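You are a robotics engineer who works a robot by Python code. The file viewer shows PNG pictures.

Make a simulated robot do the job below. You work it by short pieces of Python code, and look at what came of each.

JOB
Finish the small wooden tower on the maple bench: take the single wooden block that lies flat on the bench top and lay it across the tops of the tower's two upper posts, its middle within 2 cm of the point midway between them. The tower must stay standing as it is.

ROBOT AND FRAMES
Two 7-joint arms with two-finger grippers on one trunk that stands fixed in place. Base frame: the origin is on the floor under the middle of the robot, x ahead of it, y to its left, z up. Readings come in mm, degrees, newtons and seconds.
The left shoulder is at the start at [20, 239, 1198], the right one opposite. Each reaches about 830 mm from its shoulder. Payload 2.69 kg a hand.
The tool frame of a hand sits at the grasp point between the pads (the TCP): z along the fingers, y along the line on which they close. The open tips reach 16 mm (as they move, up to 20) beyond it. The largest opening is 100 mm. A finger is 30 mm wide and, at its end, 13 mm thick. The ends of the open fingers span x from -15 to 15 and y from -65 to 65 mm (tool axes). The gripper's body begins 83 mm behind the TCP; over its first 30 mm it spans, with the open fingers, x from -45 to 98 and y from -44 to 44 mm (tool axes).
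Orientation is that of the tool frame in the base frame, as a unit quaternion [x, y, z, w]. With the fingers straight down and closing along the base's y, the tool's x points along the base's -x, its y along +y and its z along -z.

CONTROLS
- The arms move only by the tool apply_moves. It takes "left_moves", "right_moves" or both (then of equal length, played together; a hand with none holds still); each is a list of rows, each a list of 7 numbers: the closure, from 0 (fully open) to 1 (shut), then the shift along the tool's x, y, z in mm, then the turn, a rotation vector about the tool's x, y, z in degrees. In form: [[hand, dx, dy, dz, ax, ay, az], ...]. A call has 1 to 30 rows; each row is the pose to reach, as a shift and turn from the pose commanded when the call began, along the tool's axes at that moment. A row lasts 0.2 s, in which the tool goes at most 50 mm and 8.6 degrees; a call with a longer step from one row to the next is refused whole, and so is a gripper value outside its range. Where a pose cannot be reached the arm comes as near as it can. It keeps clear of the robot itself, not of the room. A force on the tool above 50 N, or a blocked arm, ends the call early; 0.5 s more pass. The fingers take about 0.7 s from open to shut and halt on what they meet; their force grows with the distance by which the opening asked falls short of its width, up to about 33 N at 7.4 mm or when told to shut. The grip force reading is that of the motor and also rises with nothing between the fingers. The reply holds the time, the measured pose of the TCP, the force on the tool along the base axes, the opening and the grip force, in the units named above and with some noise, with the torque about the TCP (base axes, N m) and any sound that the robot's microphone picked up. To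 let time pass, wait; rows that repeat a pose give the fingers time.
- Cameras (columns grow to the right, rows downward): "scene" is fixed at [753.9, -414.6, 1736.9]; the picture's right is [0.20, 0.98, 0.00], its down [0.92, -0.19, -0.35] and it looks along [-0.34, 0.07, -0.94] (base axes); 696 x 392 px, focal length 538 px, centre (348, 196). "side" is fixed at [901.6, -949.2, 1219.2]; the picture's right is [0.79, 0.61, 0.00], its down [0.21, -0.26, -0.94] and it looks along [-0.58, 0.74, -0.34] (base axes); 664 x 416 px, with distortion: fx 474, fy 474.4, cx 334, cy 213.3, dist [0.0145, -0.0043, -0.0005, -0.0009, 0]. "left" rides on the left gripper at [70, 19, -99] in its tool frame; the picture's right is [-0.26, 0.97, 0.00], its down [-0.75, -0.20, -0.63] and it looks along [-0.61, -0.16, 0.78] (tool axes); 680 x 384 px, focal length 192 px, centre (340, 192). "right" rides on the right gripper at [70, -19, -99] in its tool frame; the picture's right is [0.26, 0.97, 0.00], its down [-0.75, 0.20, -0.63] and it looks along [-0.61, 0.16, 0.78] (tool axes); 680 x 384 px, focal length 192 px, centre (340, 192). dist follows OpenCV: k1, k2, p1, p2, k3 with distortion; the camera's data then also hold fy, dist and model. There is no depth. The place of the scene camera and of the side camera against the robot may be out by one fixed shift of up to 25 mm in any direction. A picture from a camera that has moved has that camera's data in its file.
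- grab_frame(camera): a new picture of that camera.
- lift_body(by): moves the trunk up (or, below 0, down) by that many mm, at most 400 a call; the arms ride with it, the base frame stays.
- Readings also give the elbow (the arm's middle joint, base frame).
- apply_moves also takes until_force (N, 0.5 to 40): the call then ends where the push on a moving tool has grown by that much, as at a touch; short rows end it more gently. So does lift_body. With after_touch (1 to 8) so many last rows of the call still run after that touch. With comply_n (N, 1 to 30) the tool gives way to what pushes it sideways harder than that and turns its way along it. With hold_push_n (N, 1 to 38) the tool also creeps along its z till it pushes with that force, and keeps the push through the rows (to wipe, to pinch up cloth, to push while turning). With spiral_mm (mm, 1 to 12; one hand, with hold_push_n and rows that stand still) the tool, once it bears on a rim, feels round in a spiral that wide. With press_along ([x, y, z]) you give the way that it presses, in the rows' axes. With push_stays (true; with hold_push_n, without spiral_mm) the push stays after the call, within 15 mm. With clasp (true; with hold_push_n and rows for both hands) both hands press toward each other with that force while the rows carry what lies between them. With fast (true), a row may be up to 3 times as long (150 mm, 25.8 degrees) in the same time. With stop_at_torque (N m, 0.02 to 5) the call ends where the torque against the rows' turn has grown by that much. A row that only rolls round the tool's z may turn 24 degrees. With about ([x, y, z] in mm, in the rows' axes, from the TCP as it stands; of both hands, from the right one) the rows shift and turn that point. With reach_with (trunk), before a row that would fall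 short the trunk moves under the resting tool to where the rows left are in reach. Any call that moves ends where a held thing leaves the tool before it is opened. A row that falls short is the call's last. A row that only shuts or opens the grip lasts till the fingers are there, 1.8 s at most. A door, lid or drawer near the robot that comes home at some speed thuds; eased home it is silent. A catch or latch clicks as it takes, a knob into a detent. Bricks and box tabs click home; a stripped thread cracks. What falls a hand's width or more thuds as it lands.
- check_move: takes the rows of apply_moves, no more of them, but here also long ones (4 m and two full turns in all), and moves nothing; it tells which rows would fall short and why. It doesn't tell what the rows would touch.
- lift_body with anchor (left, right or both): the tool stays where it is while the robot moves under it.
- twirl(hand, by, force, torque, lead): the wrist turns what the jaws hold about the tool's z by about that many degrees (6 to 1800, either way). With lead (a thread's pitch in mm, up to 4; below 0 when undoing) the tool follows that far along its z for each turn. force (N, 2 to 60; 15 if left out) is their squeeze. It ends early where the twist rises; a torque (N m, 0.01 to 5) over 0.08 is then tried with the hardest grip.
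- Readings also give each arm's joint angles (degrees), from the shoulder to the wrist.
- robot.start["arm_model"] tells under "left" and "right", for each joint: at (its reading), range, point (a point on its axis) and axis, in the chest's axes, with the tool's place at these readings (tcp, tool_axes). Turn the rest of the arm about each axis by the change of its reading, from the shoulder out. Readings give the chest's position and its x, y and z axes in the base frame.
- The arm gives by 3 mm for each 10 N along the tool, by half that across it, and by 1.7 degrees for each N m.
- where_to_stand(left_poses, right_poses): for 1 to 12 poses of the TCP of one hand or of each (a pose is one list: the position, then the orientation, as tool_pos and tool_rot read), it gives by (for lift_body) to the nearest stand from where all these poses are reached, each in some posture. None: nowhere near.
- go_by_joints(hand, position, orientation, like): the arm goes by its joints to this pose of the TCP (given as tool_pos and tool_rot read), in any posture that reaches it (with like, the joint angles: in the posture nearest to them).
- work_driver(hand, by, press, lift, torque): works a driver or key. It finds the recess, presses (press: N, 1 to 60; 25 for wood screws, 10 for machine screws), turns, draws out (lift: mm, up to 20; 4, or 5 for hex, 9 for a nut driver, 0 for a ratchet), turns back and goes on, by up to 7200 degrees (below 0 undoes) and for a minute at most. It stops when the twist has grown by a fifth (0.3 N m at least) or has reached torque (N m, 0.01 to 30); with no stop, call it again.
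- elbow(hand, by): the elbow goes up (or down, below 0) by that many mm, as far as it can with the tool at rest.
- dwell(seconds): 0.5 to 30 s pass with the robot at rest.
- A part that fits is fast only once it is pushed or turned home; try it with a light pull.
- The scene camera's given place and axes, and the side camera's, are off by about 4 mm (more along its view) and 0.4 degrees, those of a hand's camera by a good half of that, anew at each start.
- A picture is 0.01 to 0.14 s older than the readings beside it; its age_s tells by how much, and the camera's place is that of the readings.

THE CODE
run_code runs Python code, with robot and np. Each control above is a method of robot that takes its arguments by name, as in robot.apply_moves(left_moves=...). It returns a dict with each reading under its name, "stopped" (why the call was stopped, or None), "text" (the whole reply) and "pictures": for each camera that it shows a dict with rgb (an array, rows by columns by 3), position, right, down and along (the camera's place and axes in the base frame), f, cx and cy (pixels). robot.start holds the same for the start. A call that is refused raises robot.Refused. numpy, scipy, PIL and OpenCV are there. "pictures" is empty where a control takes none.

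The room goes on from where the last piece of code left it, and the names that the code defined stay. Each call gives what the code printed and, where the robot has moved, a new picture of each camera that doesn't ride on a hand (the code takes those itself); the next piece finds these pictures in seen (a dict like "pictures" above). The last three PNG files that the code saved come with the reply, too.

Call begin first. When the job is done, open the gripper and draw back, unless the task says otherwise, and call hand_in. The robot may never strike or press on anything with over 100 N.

Request:
begin()

```text
The code runs in /workdir/runs/start0.
t: 0.0
left_tool_pos: [429.6, -33.4, 1138.7]
left_tool_rot: [0.0, 1.0, 0.0, -0.001]
left_wrist_force: [-0.5, 0.6, 0.4]
left_wrist_torque: [-0.02, 0.03, 0.01]
left_opening: 100.0
left_finger_force: 0.1
left_joint angles: [148.2, -10.3, 40.0, 85.1, -15.1, -64.1, 46.0]
left_elbow: [205.8, 160.7, 1452.3]
right_tool_pos: [350.9, -400.3, 1149.5]
right_tool_rot: [0.0, 1.0, 0.002, -0.012]
right_wrist_force: [-0.1, 0.8, -0.5]
right_wrist_torque: [0.0, 0.0, 0.04]
right_opening: 99.7
right_finger_force: 0.1
right_joint angles: [171.9, 9.3, -23.8, 114.2, -6.2, -55.1, -21.4]
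right_elbow: [91.3, -307.5, 1506.2]
trunk travel left (down, up): [-425.0, 265.0]
chest position: [20.5, 0.5, 1197.7]
chest axes: [[0.9999, -0.0002, -0.0172], [0.0002, 1.0, 0.0001], [0.0172, -0.0001, 0.9999]]
at 0 s; pictures: scene, side
```

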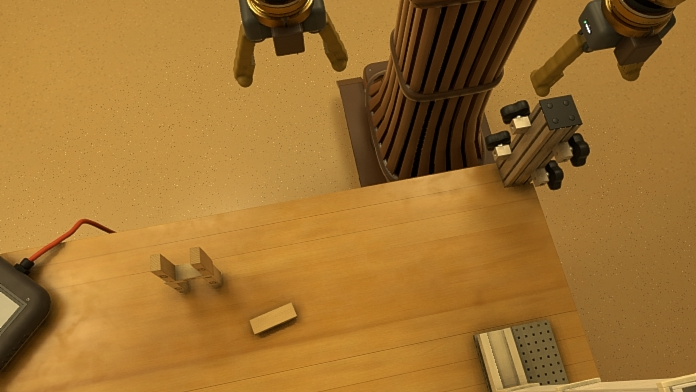

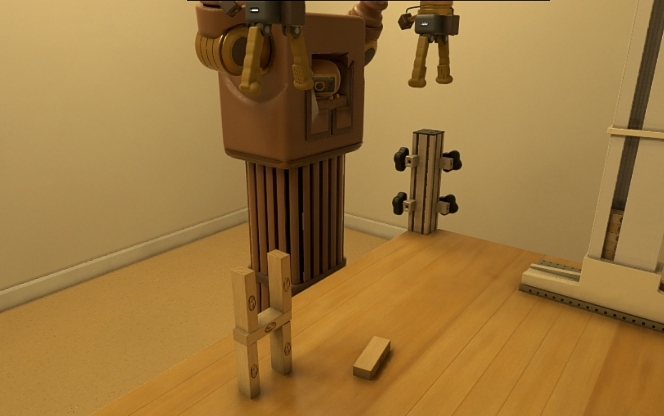

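```python
from PIL import Image
import cv2
print(robot.start.keys())
P=robot.start['pictures']
for k,v in P.items():
    print(k,{a:b for a,b in v.items() if a!='rgb'})
def save(img,name,box=None,s=1):
    im=Image.fromarray(np.asarray(img).astype(np.uint8))
    if box: im=im.crop(box)
    im=im.resize((int(im.width*s),int(im.height*s)),Image.BICUBIC); im.save(name)
save(P['scene']['rgb'],'a.png',(130,220,330,360),6)
save(P['side']['rgb'],'b.png',(210,235,410,410),6)
r=robot.grab_frame(camera='right')
R0=r['pictures']['right']
print({a:b for a,b in R0.items() if a!='rgb'})
save(R0['rgb'],'c.png',None,2)
```

```text
dict_keys(['stopped', 'text', 't', 'left_tool_pos', 'left_tool_rot', 'left_wrist_force', 'left_wrist_torque', 'left_opening', 'left_finger_force', 'left_joint angles', 'left_elbow', 'right_tool_pos', 'right_tool_rot', 'right_wrist_force', 'right_wrist_torque', 'right_opening', 'right_finger_force', 'right_joint angles', 'right_elbow', 'trunk travel left (down, up)', 'chest position', 'chest axes', 'pictures', 'arm_model'])
scene {'position': array([ 753.9, -414.6, 1736.9]), 'right': array([0.198 , 0.9802, 0.    ]), 'down': array([ 0.9183, -0.1855, -0.3499]), 'along': array([-0.343 ,  0.0693, -0.9368]), 'f': 538.5, 'cx': 348.0, 'cy': 196.0, 'age_s': 0.052}
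right {'position': array([ 282.5, -419.2, 1248.6]), 'right': array([-0.2581,  0.9661,  0.0095]), 'down': array([0.7649, 0.1982, 0.6128]), 'along': array([ 0.5901,  0.1654, -0.7902]), 'f': 191.6, 'cx': 340.0, 'cy': 192.0, 'age_s': 0.041}
left {'position': array([ 358.4,  -14.1, 1238.8]), 'right': array([0.2582, 0.9661, 0.0033]), 'down': array([ 0.7505, -0.2028,  0.629 ]), 'along': array([ 0.6084, -0.1599, -0.7774]), 'f': 191.6, 'cx': 340.0, 'cy': 192.0, 'age_s': 0.051}
side {'position': array([ 901.6, -949.2, 1219.2]), 'right': array([0.7889, 0.6146, 0.    ]), 'down': array([ 0.206 , -0.2645, -0.9421]), 'along': array([-0.579 ,  0.7432, -0.3352]), 'f': 474.0, 'cx': 334.0, 'cy': 213.3, 'fy': 474.4, 'dist': array([ 0.0145, -0.0043, -0.0005, -0.0009,  0.    ]), 'model': 'radial', 'age_s': 0.078}
{'position': array([ 282.5, -419.2, 1248.6]), 'right': array([-0.2581,  0.9661,  0.0095]), 'down': array([0.7649, 0.1982, 0.6128]), 'along': array([ 0.5901,  0.1654, -0.7902]), 'f': 191.6, 'cx': 340.0, 'cy': 192.0, 'age_s': 0.041}
at 0 s; pictures: a.png, b.png, c.png
```

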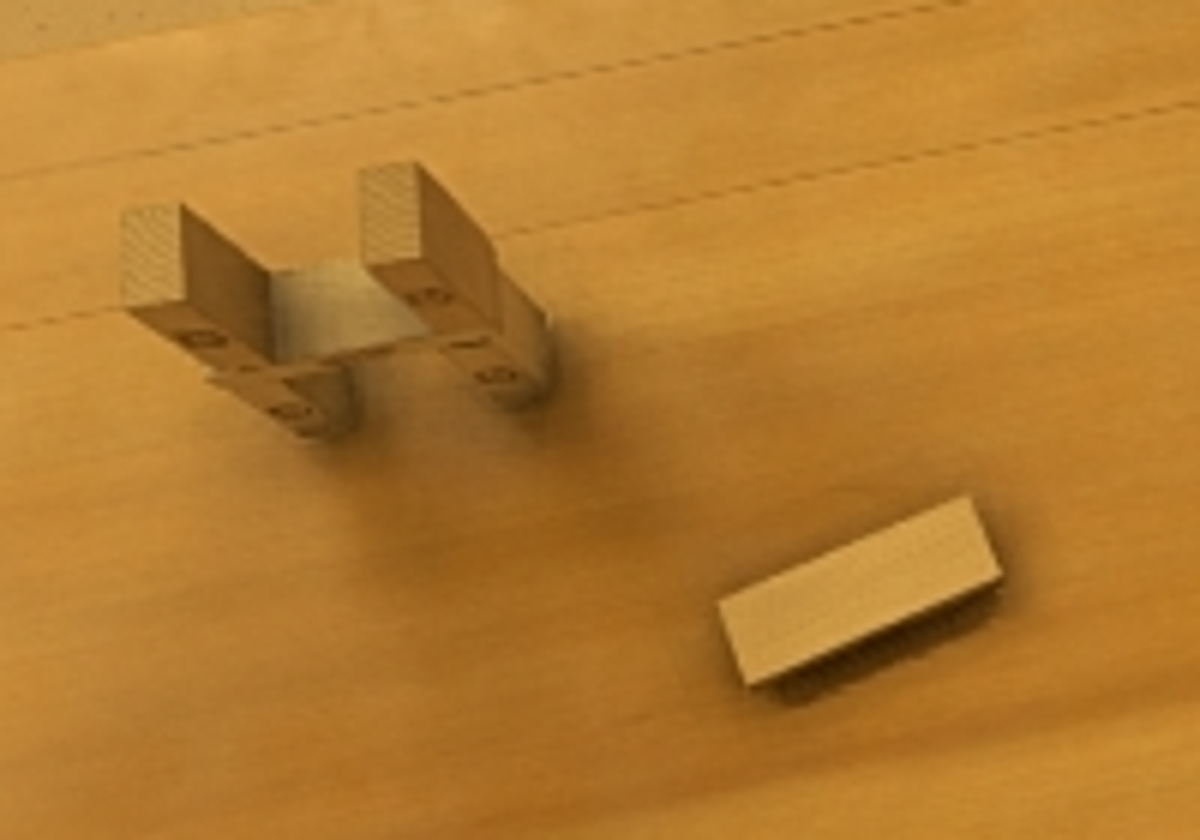

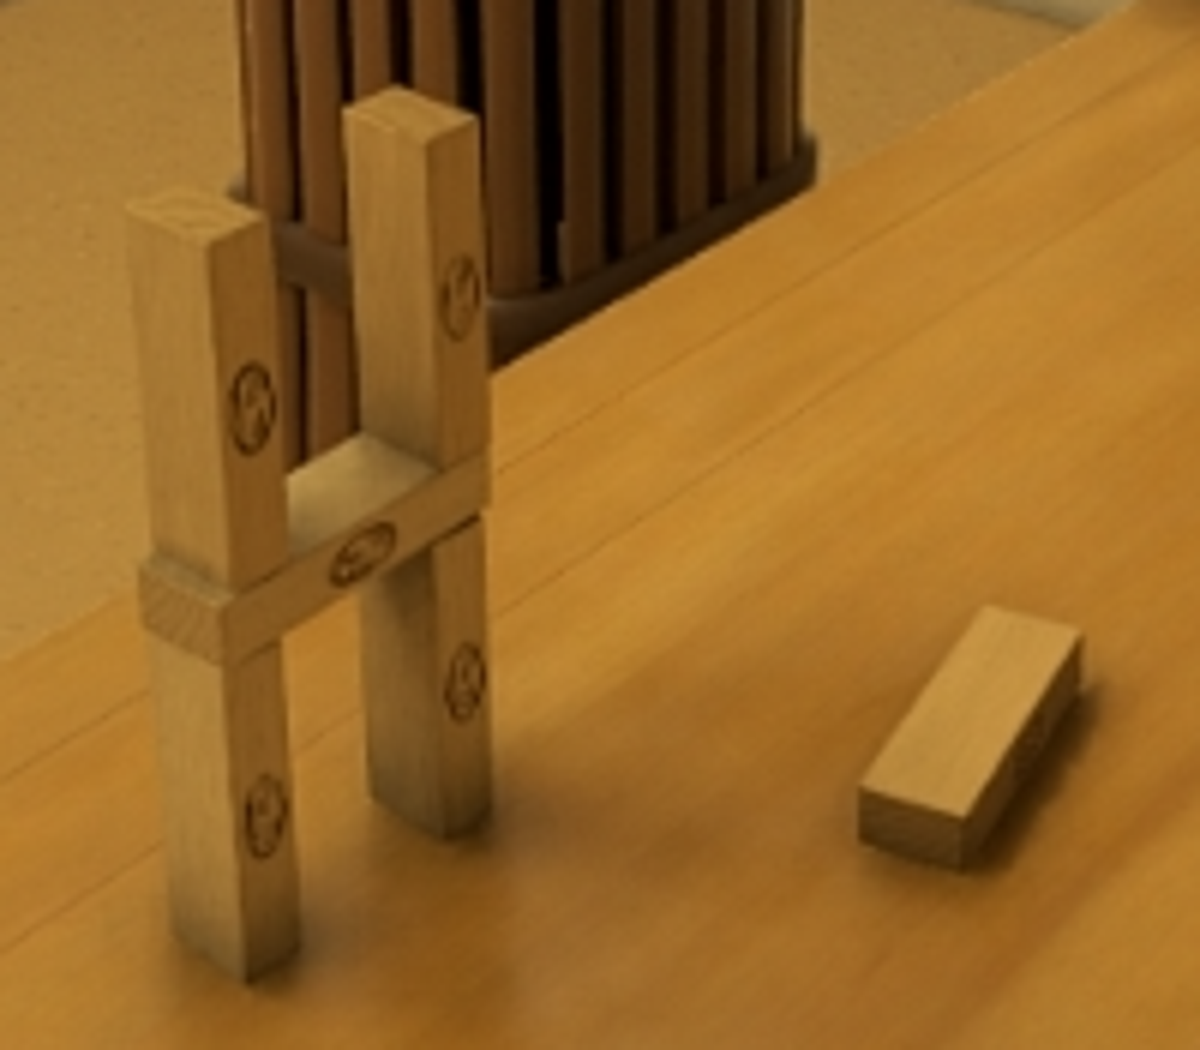

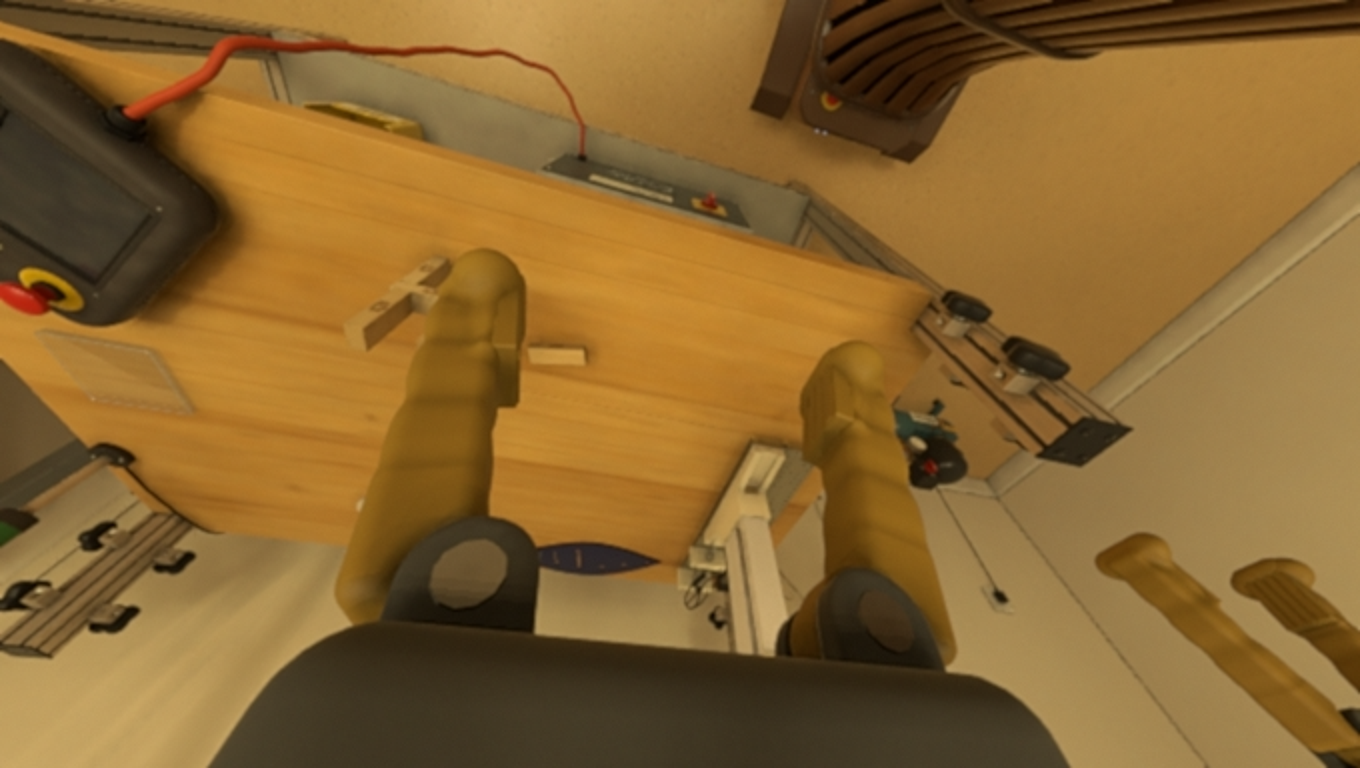

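```python
from scipy.spatial.transform import Rotation as Rot
def ray(c,u,v):
    if 'dist' in c:
        K=np.array([[c['f'],0,c['cx']],[0,c['fy'],c['cy']],[0,0,1]])
        x,y=cv2.undistortPoints(np.array([[[u,v]]],float),K,np.array(c['dist']))[0,0]
    else: x,y=(u-c['cx'])/c['f'],(v-c['cy'])/c['f']
    d=c['along']+x*c['right']+y*c['down']
    return np.array(c['position'],float),d/np.linalg.norm(d)
def proj(c,p):
    d=np.asarray(p,float)-c['position']; x=d@c['right']/(d@c['along']); y=d@c['down']/(d@c['along'])
    if 'dist' in c:
        k1,k2,p1,p2,k3=c['dist']; r2=x*x+y*y; m=1+k1*r2+k2*r2**2
        x,y=x*m+2*p1*x*y+p2*(r2+2*x*x), y*m+p1*(r2+2*y*y)+2*p2*x*y
        return np.array([c['cx']+c['f']*x,c['cy']+c['fy']*y])
    return np.array([c['cx']+c['f']*x,c['cy']+c['f']*y])
def tri(rs):
    A=np.zeros((3,3));b=np.zeros(3)
    for o,d in rs:
        M=np.eye(3)-np.outer(d,d);A+=M;b+=M@o
    p=np.linalg.solve(A,b)
    return p,[round(float(np.linalg.norm(np.cross(p-o,d))),1) for o,d in rs]
def onz(c,u,v,z):
    o,d=ray(c,u,v);return o+d*(z-o[2])/d[2]
sc=lambda X,Y:ray(P['scene'],130+X/6,220+Y/6)
sd=lambda X,Y:ray(P['side'],210+X/6,235+Y/6)
sets={'blk':([(719,604),(969,495),(1002,574),(748,686)],[(860,788),(988,605),(1082,629),(965,817)]),
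'p1':([(122,210),(182,203),(186,300),(124,307)],[(127,207),(180,188),(267,215),(210,246)]),
'p2':([(360,168),(416,162),(422,257),(363,265)],[(343,108),(396,86),(478,118),(427,143)])}
est={}
for k,(a,b) in sets.items():
    ps=[]
    for s,t in zip(a,b):
        p,e=tri([sc(*s),sd(*t)]);ps.append(p);print(k,p.round(1),e)
    est[k]=np.array(ps);print(' mean',est[k].mean(0).round(1),[np.linalg.norm(ps[i]-ps[(i+1)%4]).round(1) for i in range(4)])
for k in est: print(k,proj(R0,est[k].mean(0))*2)
```

```text
blk [ 612.1 -546.3  841.4] [5.2, 5.2]
blk [ 596.7 -474.8  841.4] [5.4, 5.4]
blk [ 619.3 -469.8  841.5] [4.9, 4.9]
blk [ 635.3 -541.6  842.3] [5.1, 5.1]
 mean [ 615.9 -508.1  841.7] [np.float64(73.1), np.float64(23.2), np.float64(73.6), np.float64(23.7)]
p1 [ 516.9 -649.2  987.5] [6.1, 6.1]
p1 [ 517.1 -636.   986.1] [5.5, 5.5]
p1 [ 541.4 -636.5  988. ] [5.4, 5.4]
p1 [ 540.6 -650.5  987.4] [6.2, 6.2]
 mean [ 529.  -643.1  987.2] [np.float64(13.3), np.float64(24.4), np.float64(14.0), np.float64(23.8)]
p2 [ 517.3 -593.6  987.2] [5.4, 5.4]
p2 [ 518.7 -580.2  987.7] [5.5, 5.5]
p2 [ 542.2 -581.3  987.6] [5.5, 5.5]
p2 [ 541.3 -595.1  987.2] [5.7, 5.7]
 mean [ 529.9 -587.6  987.4] [np.float64(13.4), np.float64(23.5), np.float64(13.8), np.float64(24.1)]
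blk [546.2193609  374.87208784]
p1 [336.44008944 364.52721599]
p2 [409.57452477 379.04009958]
at 0 s; pictures: none, as the robot has not moved
```

```python
print(robot.start['arm_model']['right'])
last=r
def pose(): 
    return np.array(last['right_tool_pos'],float),Rot.from_quat(last['right_tool_rot'])
def Rdown(yaw): # yaw about base z from the standard downward orientation
    return Rot.from_euler('z',yaw,degrees=True)*Rot.from_quat([0,1,0,0])
def rows_to(p,R,g,step=25,astep=6,hold=0):
    p0,R0_=pose()
    d=R0_.inv().apply(np.array(p,float)-p0); a=(R0_.inv()*R).as_rotvec(degrees=True)
    n=int(max(1,np.ceil(np.linalg.norm(d)/step),np.ceil(np.linalg.norm(a)/astep)))
    rows=[[g,*(d*(i/n)),*(a*(i/n))] for i in range(1,n+1)]
    rows+= [rows[-1]]*hold
    return [[float(x) for x in w] for w in rows]
def show(r):
    print({k:r[k] for k in ['t','stopped','right_tool_pos','right_tool_rot','right_wrist_force','right_wrist_torque','right_opening','right_finger_force','right_joint angles','right_elbow']})
def go(p,R,g,step=25,astep=6,hold=0,**kw):
    global last
    last=robot.apply_moves(right_moves=rows_to(p,R,g,step,astep,hold),**kw); show(last); return last
def cam(n='right'):
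    global last
    last=robot.grab_frame(camera=n); return last['pictures'][n]
print(robot.check_move(right_moves=rows_to([600,-508,1130],Rdown(-78),0))['text'])
print(robot.where_to_stand(right_poses=[[616,-508,840,*Rdown(-78).as_quat()],[529,-615,1000,*Rdown(-90).as_quat()],[529,-615,1100,*Rdown(-90).as_quat()]])['text'])
```

```text
{'at': [171.92, 9.27, -23.83, 114.25, -6.24, -55.11, -21.36], 'range': [[-66.0, 170.0], [-23.0, 147.0], [-147.0, 147.0], [2.0, 144.0], [-164.0, 164.0], [-115.0, 115.0], [-172.0, 172.0]], 'point': [[-0.6, -169.7, 0.4], [-0.6, -238.7, 0.4], [11.1, -254.3, 95.2], [65.3, -302.5, 310.9], [152.8, -340.0, 281.5], [308.7, -400.2, 167.3], [309.3, -400.0, 112.3]], 'axis': [[0.0, -1.0, 0.0001], [0.9923, 0.0, -0.1235], [0.1219, -0.1611, 0.9794], [0.4191, 0.9028, 0.0963], [0.7703, -0.2974, -0.5641], [-0.3644, -0.9312, -0.0066], [0.0113, 0.0027, -0.9999]], 'slides': [False, False, False, False, False, False, False], 'tcp': [311.0, -399.6, -37.7], 'tool_axes': [[-0.9999, 0.0003, -0.0113], [0.0002, 1.0, 0.0027], [0.0113, 0.0027, -0.9999]]}
Traceback (most recent call last):
  File "code3", line 23, in <module>
    print(robot.check_move(right_moves=rows_to([600,-508,1130],Rdown(-78),0))['text'])
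                                       ~~~~~~~^^^^^^^^^^^^^^^^^^^^^^^^^^^^^^
  File "code3", line 9, in rows_to
    p0,R0_=pose()
           ~~~~^^
  File "code3", line 5, in pose
    return np.array(last['right_tool_pos'],float),Rot.from_quat(last['right_tool_rot'])
                    ~~~~^^^^^^^^^^^^^^^^^^
KeyError: 'right_tool_pos'
at 0 s; pictures: none, as the robot has not moved
```

```python
print(r.keys())
last=robot.start
def cam(n='right'):
    return robot.grab_frame(camera=n)['pictures'][n]
print(robot.check_move(right_moves=rows_to([600,-508,1130],Rdown(-78),0))['text'])
print(robot.where_to_stand(right_poses=[[616,-508,840,*map(float,Rdown(-78).as_quat())],[529,-615,1000,*map(float,Rdown(-90).as_quat())],[529,-615,1100,*map(float,Rdown(-90).as_quat())]])['text'])
```

```text
dict_keys(['stopped', 'text', 'taken', 'pictures'])
right hand would fall short: row 13, 14 (row 13: the arm is stretched; short by 10.0 mm and 3.0 degrees; no clear posture reaches the last pose from here; it does with the tool turned by [6.0, -29.0, 0.0] degrees about the base axes; with reach_with the robot looks for a place from which the rows are in reach)
by: None
at 0 s; pictures: scene, side
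```

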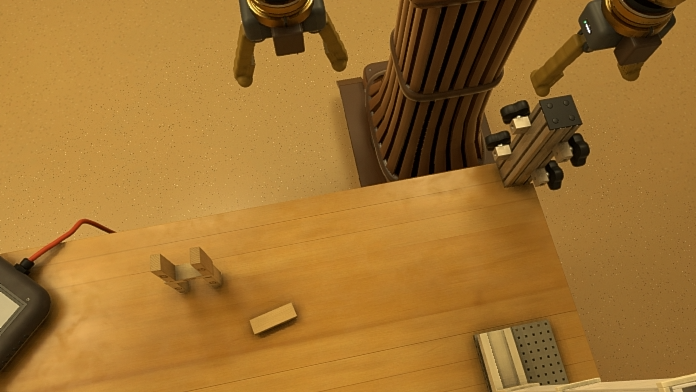

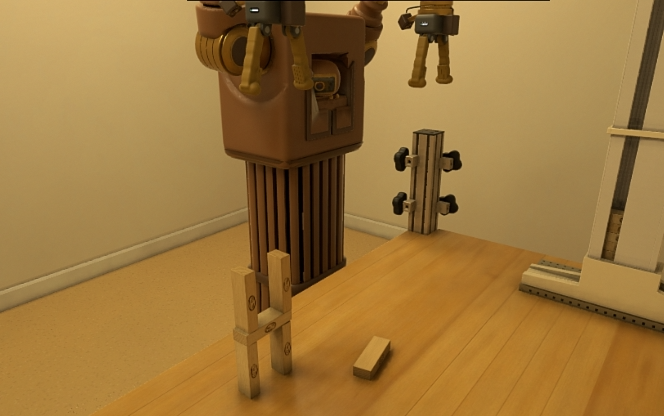

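```python
p,e=tri([ray(P['scene'],560,112),ray(P['side'],428,131)]);print('alu post top',p,e)
views=[]
for i,pt in enumerate([[450,-520,1130],[470,-620,1100]]):
    print(robot.check_move(right_moves=rows_to(pt,Rdown(0),0))['text'])
go([450,-520,1130],Rdown(0),0,hold=2)
c=cam();views.append(c);save(c['rgb'],'a.png',None,2)
```

```text
alu post top [ 437.88773583  -34.96450547 1046.99850812] [3.4, 3.4]
every row is in reach
every row is in reach
{'t': 2.9, 'stopped': None, 'right_tool_pos': [447.7, -517.6, 1128.0], 'right_tool_rot': [0.0, 1.0, 0.0, 0.0], 'right_wrist_force': [-0.2, 0.3, -0.2], 'right_wrist_torque': [-0.03, -0.03, 0.0], 'right_opening': 99.7, 'right_finger_force': 0.1, 'right_joint angles': [152.3, 23.7, -23.9, 80.8, -8.3, -63.6, -28.7], 'right_elbow': [181.1, -378.9, 1444.7]}
at 3 s; pictures: scene, side, a.png
```

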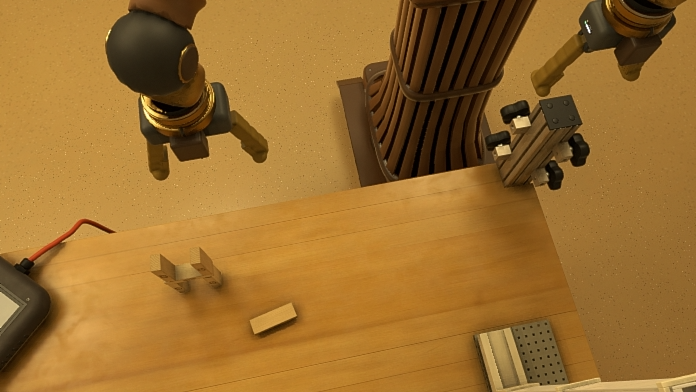

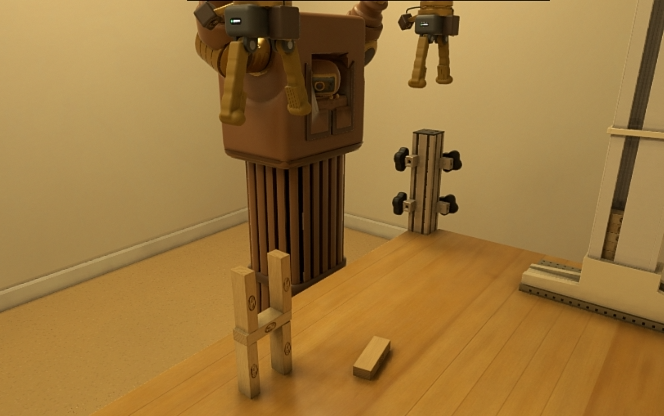

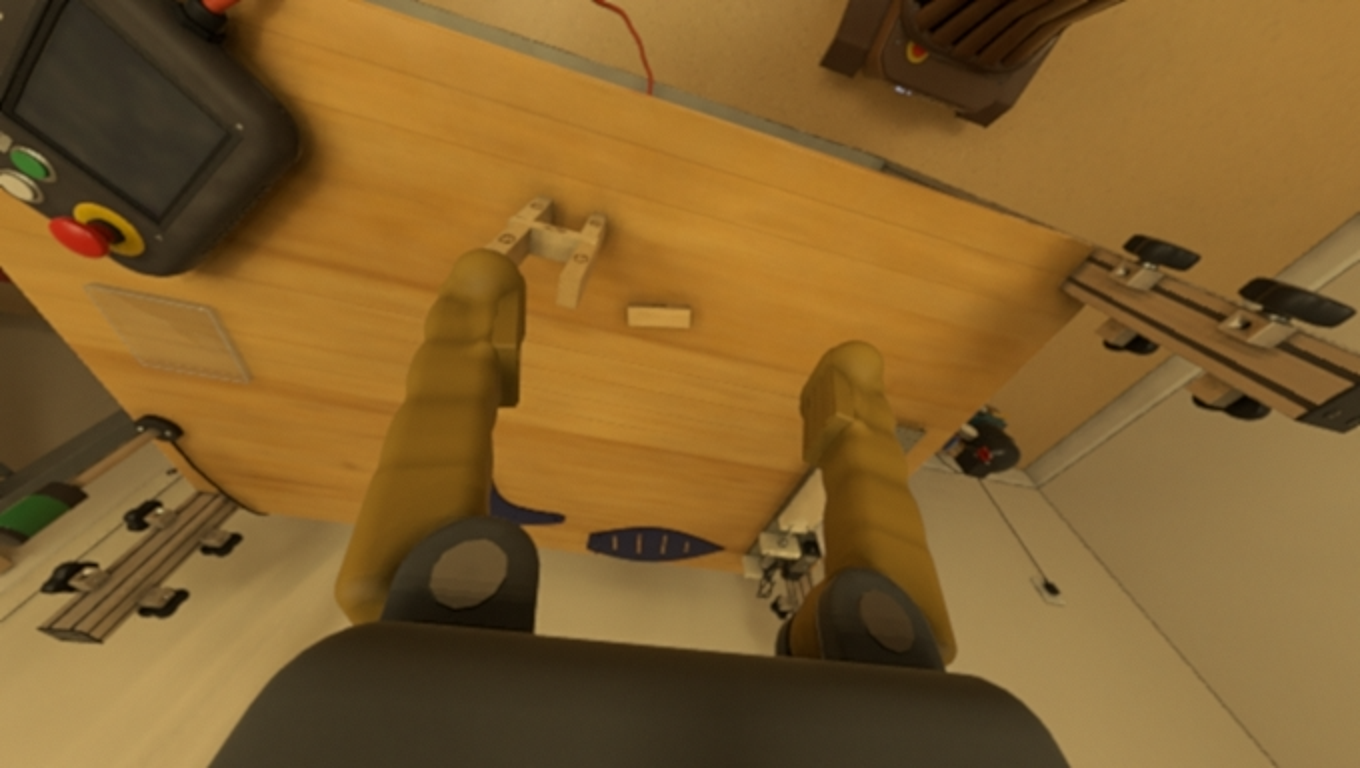

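```python
go([470,-610,1090],Rdown(0),0,hold=3)
c=cam();views.append(c);save(c['rgb'],'a.png',(240,70,440,230),6)
S1={k:robot.grab_frame(camera=k)['pictures'][k] for k in ['scene','side']}; L1=last
print(robot.check_move(right_moves=rows_to([540,-530,1080],Rdown(0),0))['text'])
go([530,-530,1080],Rdown(0),0,hold=3)
c=cam();views.append(c);save(c['rgb'],'b.png',(200,20,400,180),6)
save(views[0]['rgb'],'c.png',(200,60,400,220),6)
```

```text
{'t': 4.7, 'stopped': None, 'right_tool_pos': [469.9, -611.4, 1092.3], 'right_tool_rot': [0.0, 1.0, 0.001, 0.0], 'right_wrist_force': [-0.4, 0.5, -0.3], 'right_wrist_torque': [-0.01, 0.0, -0.01], 'right_opening': 99.7, 'right_finger_force': 0.1, 'right_joint angles': [136.9, 35.2, -20.9, 54.9, -8.4, -71.8, -36.9], 'right_elbow': [215.8, -433.5, 1369.1]}
every row is in reach
{'t': 6.4, 'stopped': None, 'right_tool_pos': [528.3, -531.3, 1079.3], 'right_tool_rot': [0.0, 1.0, 0.0, 0.0], 'right_wrist_force': [0.3, -0.1, 0.9], 'right_wrist_torque': [0.01, -0.02, 0.0], 'right_opening': 99.7, 'right_finger_force': 0.1, 'right_joint angles': [131.2, 26.6, -15.4, 55.7, -4.7, -69.9, -28.5], 'right_elbow': [255.3, -388.4, 1365.4]}
at 6 s; pictures: scene, side, a.png, b.png, c.png
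```

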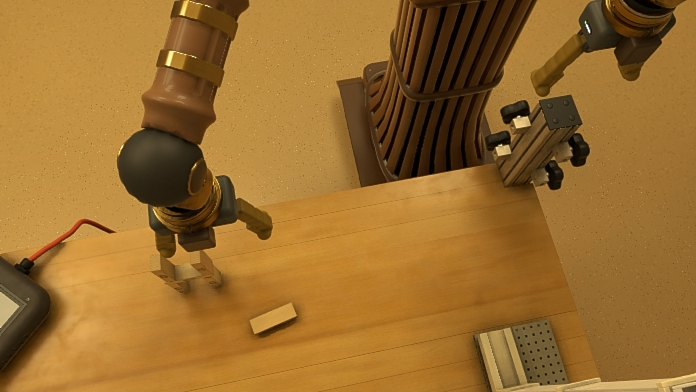

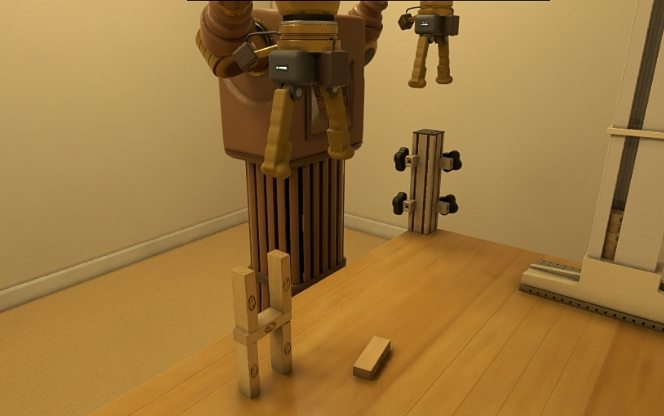

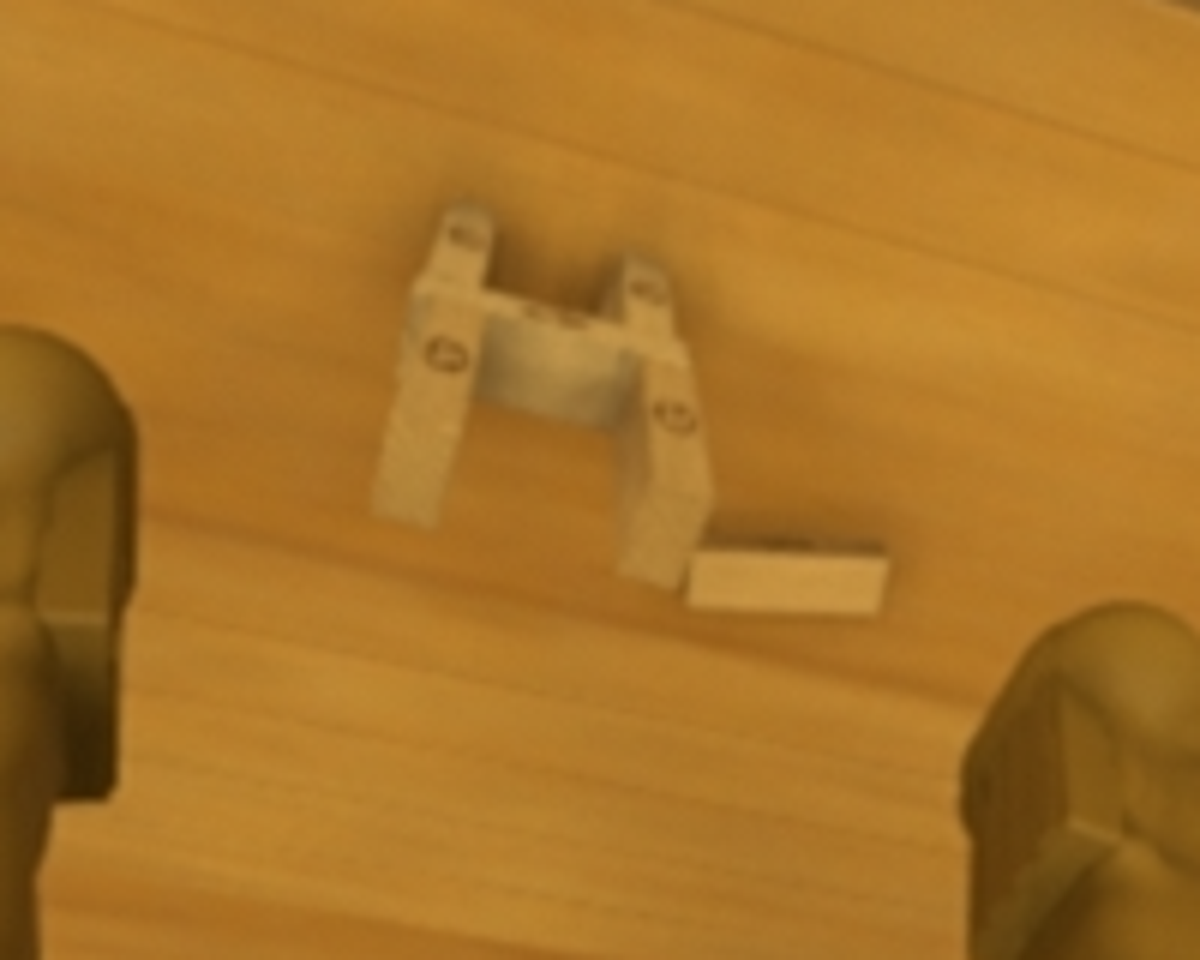

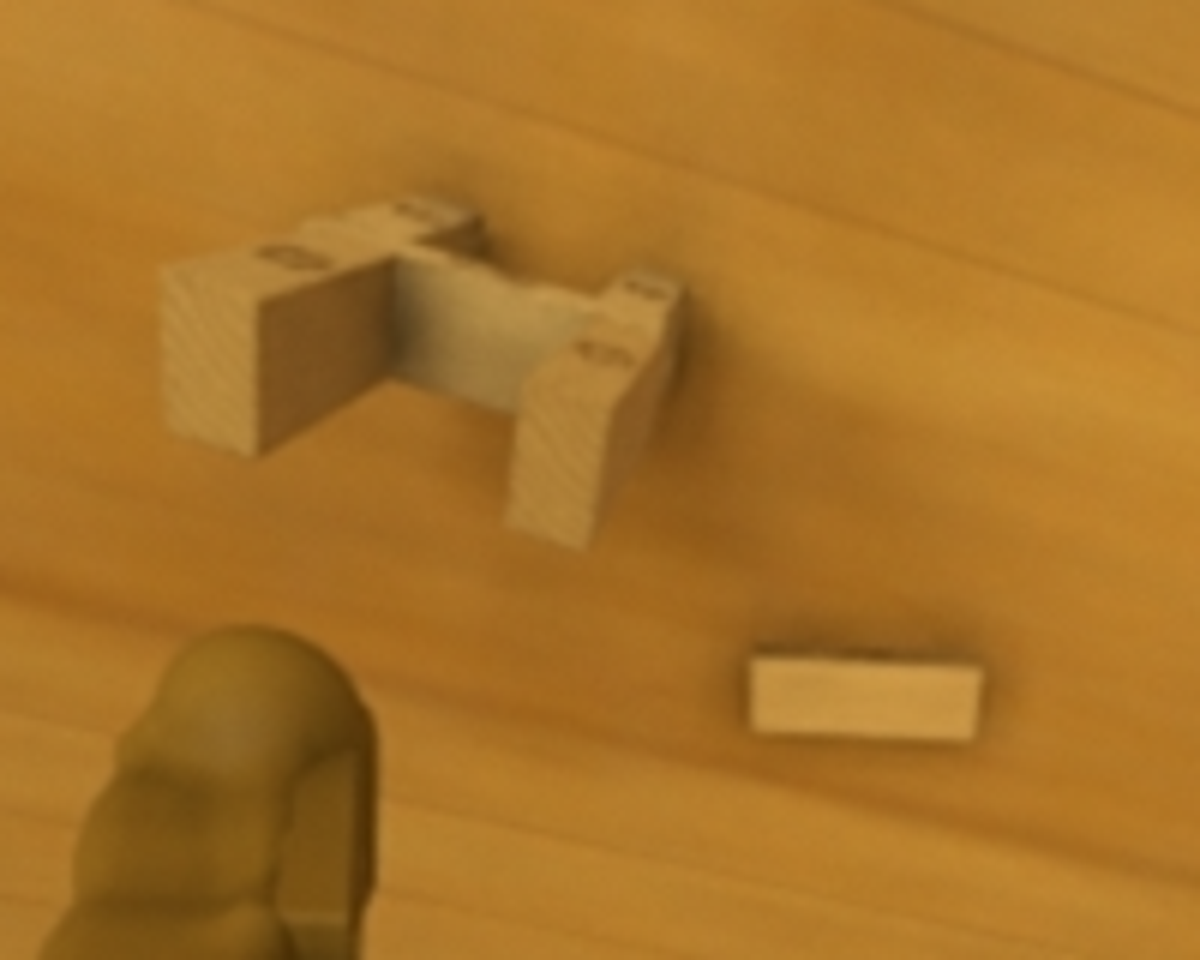

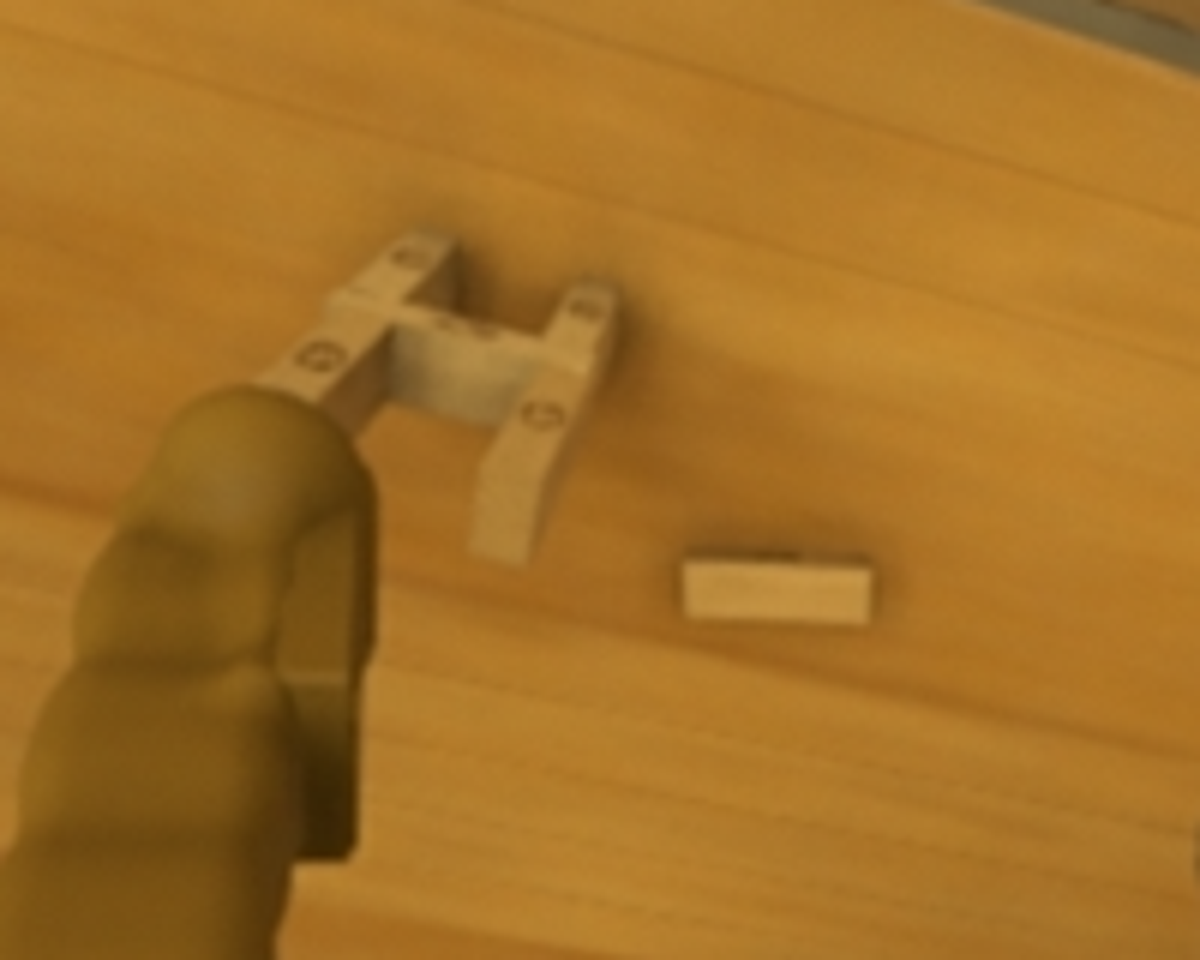

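```python
from scipy.optimize import least_squares
obs=[] # (camkey, cam, obj, corner, uv, sigma)
def add(key,c,org,s,obj,pts,sig=0.5):
    for i,q in enumerate(pts):
        if q is not None: obs.append((key,c,obj,i,np.array([org[0]+q[0]/s,org[1]+q[1]/s]),sig))
for k,(a,b) in sets.items():
    add('scene',P['scene'],(130,220),6,k,a); add('side',P['side'],(210,235),6,k,b)
add('h',views[1],(240,70),6,'blk',[(692,550),(888,558),(878,614),(686,606)])
add('h',views[1],(240,70),6,'p1',[None,None,(436,529),(371,513)])
add('h',views[1],(240,70),6,'p2',[None,(714,500),(677,591),(617,573)])
add('h',views[2],(200,20),6,'blk',[(751,657),(982,667),(974,740),(753,731)])
add('h',views[2],(200,20),6,'p1',[(161,271),(258,299),(256,459),(167,432)])
add('h',views[2],(200,20),6,'p2',[(524,380),(612,402),(587,550),(506,525)])
add('h',views[0],(200,60),6,'blk',[(683,561),(872,568),(868,625),(686,618)])
add('h',views[0],(200,60),6,'p2',[(479,468),(543,484),(526,567),(468,552)])
add('h',R0,(0,0),2,'blk',[(529,347),(585,349),(586,365),(530,362)],0.8)
# bottom corners in side view: block, indexes 4..7
add('side',P['side'],(210,235),6,'blk',[None]*4+[(860,840),None,None,(963,871)])
def corner(x,obj,i):
    L,W,T,zb,zt=x[:5]
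    if obj=='blk': cx,cy,yaw=x[5:8]; hx,hy=W/2,L/2; z=zb+T if i<4 else zb
    elif obj=='p1': cx,cy,yaw=x[8:11]; hx,hy=W/2,T/2; z=zt
    elif obj=='p2': cx,cy,yaw=x[11:14]; hx,hy=W/2,T/2; z=zt
    sx,sy=[(-1,-1),(-1,1),(1,1),(1,-1)][i%4]
    a=np.radians(yaw)
    return np.array([cx+np.cos(a)*sx*hx-np.sin(a)*sy*hy,cy+np.sin(a)*sx*hx+np.cos(a)*sy*hy,z])
def adj(c,key,x):
    o={'h':14,'scene':20,'side':26}[key]
    M=np.array([c['right'],c['down'],c['along']]).T
    d=dict(c); d['position']=c['position']+M@x[o:o+3]+(0 if key=='h' else x[32:35])
    M2=M@Rot.from_rotvec(x[o+3:o+6],degrees=True).as_matrix()
    d['right'],d['down'],d['along']=M2.T
    return d
def res(x):
    r=[]
    for key,c,obj,i,uv,sig in obs: r+=list((proj(adj(c,key,x),corner(x,obj,i))-uv)/sig)
    r+=list(x[14:17]/1.5)+list(x[17:20]/0.25)
    for o in (20,26): r+=list(x[o:o+3]/3.5)+list(x[o+3:o+6]/0.35)
    r+=list(x[32:35]/14)
    r.append((x[4]-x[3]-2*x[0]-x[2])/0.5)
    return np.array(r)
x0=np.r_[75,25,15,826,988,616,-508,12,529,-643,0,530,-587,0,np.zeros(21)]
def fit():
    global X
    s=least_squares(res,x0);X=s.x
    sd_=np.sqrt(np.diag(np.linalg.inv(s.jac.T@s.jac)))
    np.set_printoptions(suppress=True,linewidth=150)
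    print('LWT zb zt',X[:5].round(1),sd_[:5].round(1));print('blk',X[5:8].round(1),sd_[5:8].round(1));print('p1',X[8:11].round(1),sd_[8:11].round(1));print('p2',X[11:14].round(1))
    print('h',X[14:20].round(2),'scene',X[20:26].round(2),'side',X[26:32].round(2),'shift',X[32:35].round(1));print('rms',np.sqrt(np.mean(s.fun**2)),np.abs(s.fun).max())
fit()
```

```text
LWT zb zt [ 74.5  23.9  14.1 801.5 964.7] [0.5 0.2 0.2 2.1 1.7]
blk [ 604.6 -502.3   12.3] [1.8 1.9 0.3]
p1 [ 517.8 -640.4   -2.1] [1.6 1.7 0.7]
p2 [ 518.4 -584.4   -2.5]
h [ 0.03  0.19 -0.16 -0.24 -0.02  0.1 ] scene [ 3.1   0.4   0.85  0.02  0.43 -0.2 ] side [-2.8   0.64 -1.63 -0.09 -0.17  0.08] shift [ -7.1  -1.3 -15.9]
rms 0.5849329253739055 2.0075884638923753
at 6 s; pictures: none, as the robot has not moved
```

```python
def Rg(yaw,tilt,opt):
    # block axis u = yaw-rotated +y; wrist leans to +u by tilt; opt=+1: tool x -> +u ; opt=-1: tool x -> -u
    return Rot.from_euler('z',yaw,degrees=True)*Rot.from_euler('x',-tilt,degrees=True)*Rdown(-90*opt)
print(Rg(12,20,1).as_matrix().round(2)); print(Rg(12,20,-1).as_matrix().round(2))
def pl(p,R): return [*map(float,p),*map(float,R.as_quat())]
for opt in (1,-1):
  for t in (10,15,20,25):
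    ps=[pl([604.6,-502.3,818],Rg(12.3,t,opt)),pl([590,-490,1020],Rg(12.3,t,opt)),pl([518,-612,980],Rg(-1,t,opt)),pl([518,-612,1040],Rg(-1,t,opt))]
    print(opt,t,robot.where_to_stand(right_poses=ps)['text'], robot.where_to_stand(right_poses=ps[:1])['text'],robot.where_to_stand(right_poses=ps[2:])['text'])
  print(robot.check_move(right_moves=rows_to([530,-500,1070],Rg(12,20,opt),0))['text'])
print(last['chest position'])
```

```text
[[-0.2   0.98  0.07]
 [ 0.92  0.21 -0.33]
 [-0.34  0.   -0.94]]
[[ 0.2  -0.98  0.07]
 [-0.92 -0.21 -0.33]
 [ 0.34 -0.   -0.94]]
1 10 by: None by: None by: None
1 15 by: None by: None by: None
1 20 by: None by: None by: 0.0
1 25 by: None by: None by: 0.0
every row is in reach
-1 10 by: None by: None by: None
-1 15 by: None by: None by: None
-1 20 by: None by: None by: 0.0
-1 25 by: None by: None by: 0.0
every row is in reach
[20.7, 0.6, 1197.7]
at 6 s; pictures: scene, side
```

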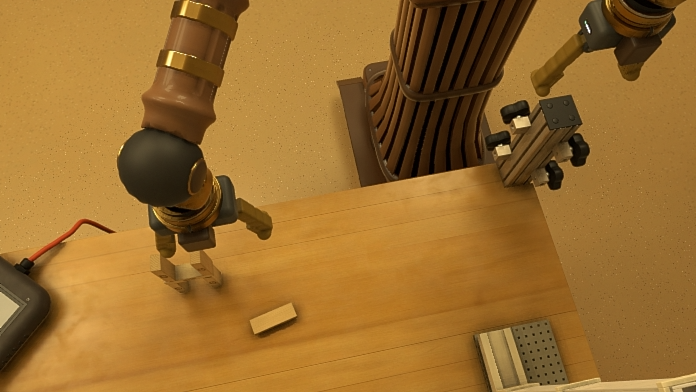

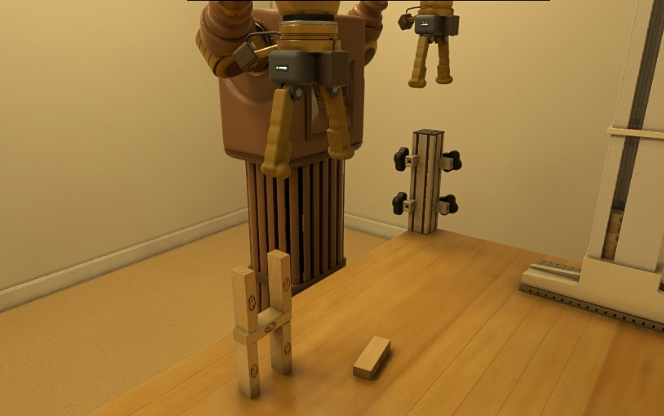

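```python
AM=robot.start['arm_model']['right']
def fk(q,cz=1197.7):
    Rm=np.eye(3);t=np.zeros(3);pts=[]
    for i in range(7):
        a=np.array(AM['axis'][i]);a=a/np.linalg.norm(a);p=np.array(AM['point'][i])
        pts.append(Rm@p+t)
        Ri=Rot.from_rotvec(a*np.radians(q[i]-AM['at'][i])).as_matrix()
        t=t+Rm@(p-Ri@p);Rm=Rm@Ri
    C=np.array(robot.start['chest axes']).T;o=np.array([20.5,0.5,cz])
    return C@(Rm@np.array(AM['tcp'])+t)+o, C@Rm@np.array(AM['tool_axes']).T,[C@p+o for p in pts]
q=last['right_joint angles'];print(fk(q)[0],last['right_tool_pos'])
for e in (2,10,20,25,30,40,50,60):
    qq=list(q);qq[3]=e;pts=fk(qq)[2];print(e,np.linalg.norm(pts[5]-pts[1]).round(1))
for opt in (1,-1):
  for t in (25,30,35,40,45):
    ps=[pl([604.6,-502.3,818],Rg(12.3,t,opt)),pl([518,-612,980],Rg(-1,t,opt)),pl([518,-612,1040],Rg(-1,t,opt))]
    print(opt,t,robot.where_to_stand(right_poses=ps)['text'], robot.where_to_stand(right_poses=ps[:1])['text'])
for t in (0,5,10,15):
    print(t,robot.check_move(right_moves=rows_to([518,-612,990],Rg(-1,t,1),0))['text'])
for t in (10,15,20,25):
    print(t,robot.check_move(right_moves=rows_to([604.6,-502.3,1000],Rg(12,t,1),0))['text'])
```

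```text
[ 510.00668136 -530.03928763 1088.16250696] [528.3, -531.3, 1079.3]
2 620.9
10 622.8
20 620.9
25 618.1
30 614.2
40 602.9
50 587.0
60 566.6
1 25 by: None by: None
1 30 by: None by: -200.0
1 35 by: -100.0 by: -200.0
1 40 by: -100.0 by: -200.0
1 45 by: -100.0 by: -200.0
-1 25 by: None by: None
-1 30 by: None by: -200.0
-1 35 by: -100.0 by: -200.0
-1 40 by: -100.0 by: -200.0
-1 45 by: -100.0 by: -200.0
0 every row is in reach
5 every row is in reach
10 every row is in reach
15 every row is in reach
10 every row is in reach
15 every row is in reach
20 every row is in reach
25 every row is in reach
at 6 s; pictures: scene, side
```

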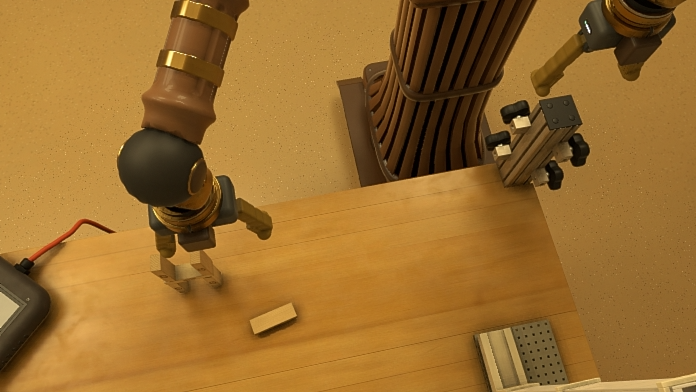

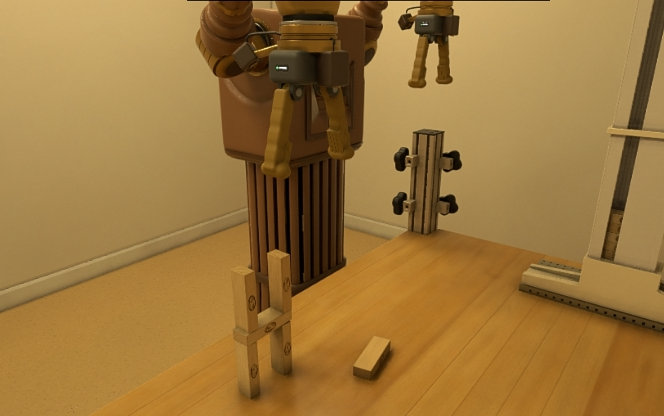

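```python
go([560,-480,1080],Rg(12.3,20,1),0,hold=2)
last=robot.lift_body(by=-130,anchor='both');print(last['text'])
c=cam();views.append(c);save(c['rgb'],'a.png',None,2)
print(robot.check_move(right_moves=rows_to([604.6,-502.3,815],Rg(12.3,20,1),0))['text'])
print(robot.check_move(right_moves=rows_to([518,-612,1040],Rg(-1,20,1),0))['text'])
```

```text
{'t': 10.0, 'stopped': None, 'right_tool_pos': [562.1, -477.9, 1080.8], 'right_tool_rot': [0.618, 0.767, -0.109, 0.138], 'right_wrist_force': [-0.7, -0.5, 0.2], 'right_wrist_torque': [-0.01, -0.03, 0.02], 'right_opening': 99.7, 'right_finger_force': 0.1, 'right_joint angles': [128.5, 0.0, -34.5, 71.1, 12.6, -50.9, 50.7], 'right_elbow': [288.0, -254.7, 1379.8]}
t: 12.5
left_tool_pos: [428.8, -32.8, 1139.2]
left_tool_rot: [0.0, 1.0, 0.001, -0.002]
left_wrist_force: [0.4, -0.3, 0.7]
left_wrist_torque: [-0.02, 0.01, 0.0]
left_opening: 100.0
left_finger_force: 0.1
left_joint angles: [152.8, -9.5, 42.8, 67.0, -12.5, -86.1, 43.0]
left_elbow: [183.5, 167.7, 1340.1]
right_tool_pos: [561.5, -479.3, 1080.8]
right_tool_rot: [0.618, 0.767, -0.109, 0.135]
right_wrist_force: [-0.4, 0.3, -0.8]
right_wrist_torque: [-0.01, 0.02, -0.02]
right_opening: 99.7
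right_finger_force: 0.0
right_joint angles: [135.1, 1.1, -37.9, 56.9, 10.6, -70.6, 49.2]
right_elbow: [262.8, -263.2, 1281.5]
trunk travel left (down, up): [-295.0, 395.0]
chest position: [18.7, -0.3, 1069.2]
chest axes: [[0.9999, 0.0, -0.0173], [0.0, 1.0, 0.0], [0.0173, 0.0, 0.9999]]
every row is in reach
every row is in reach
at 12 s; pictures: scene, side, a.png
```

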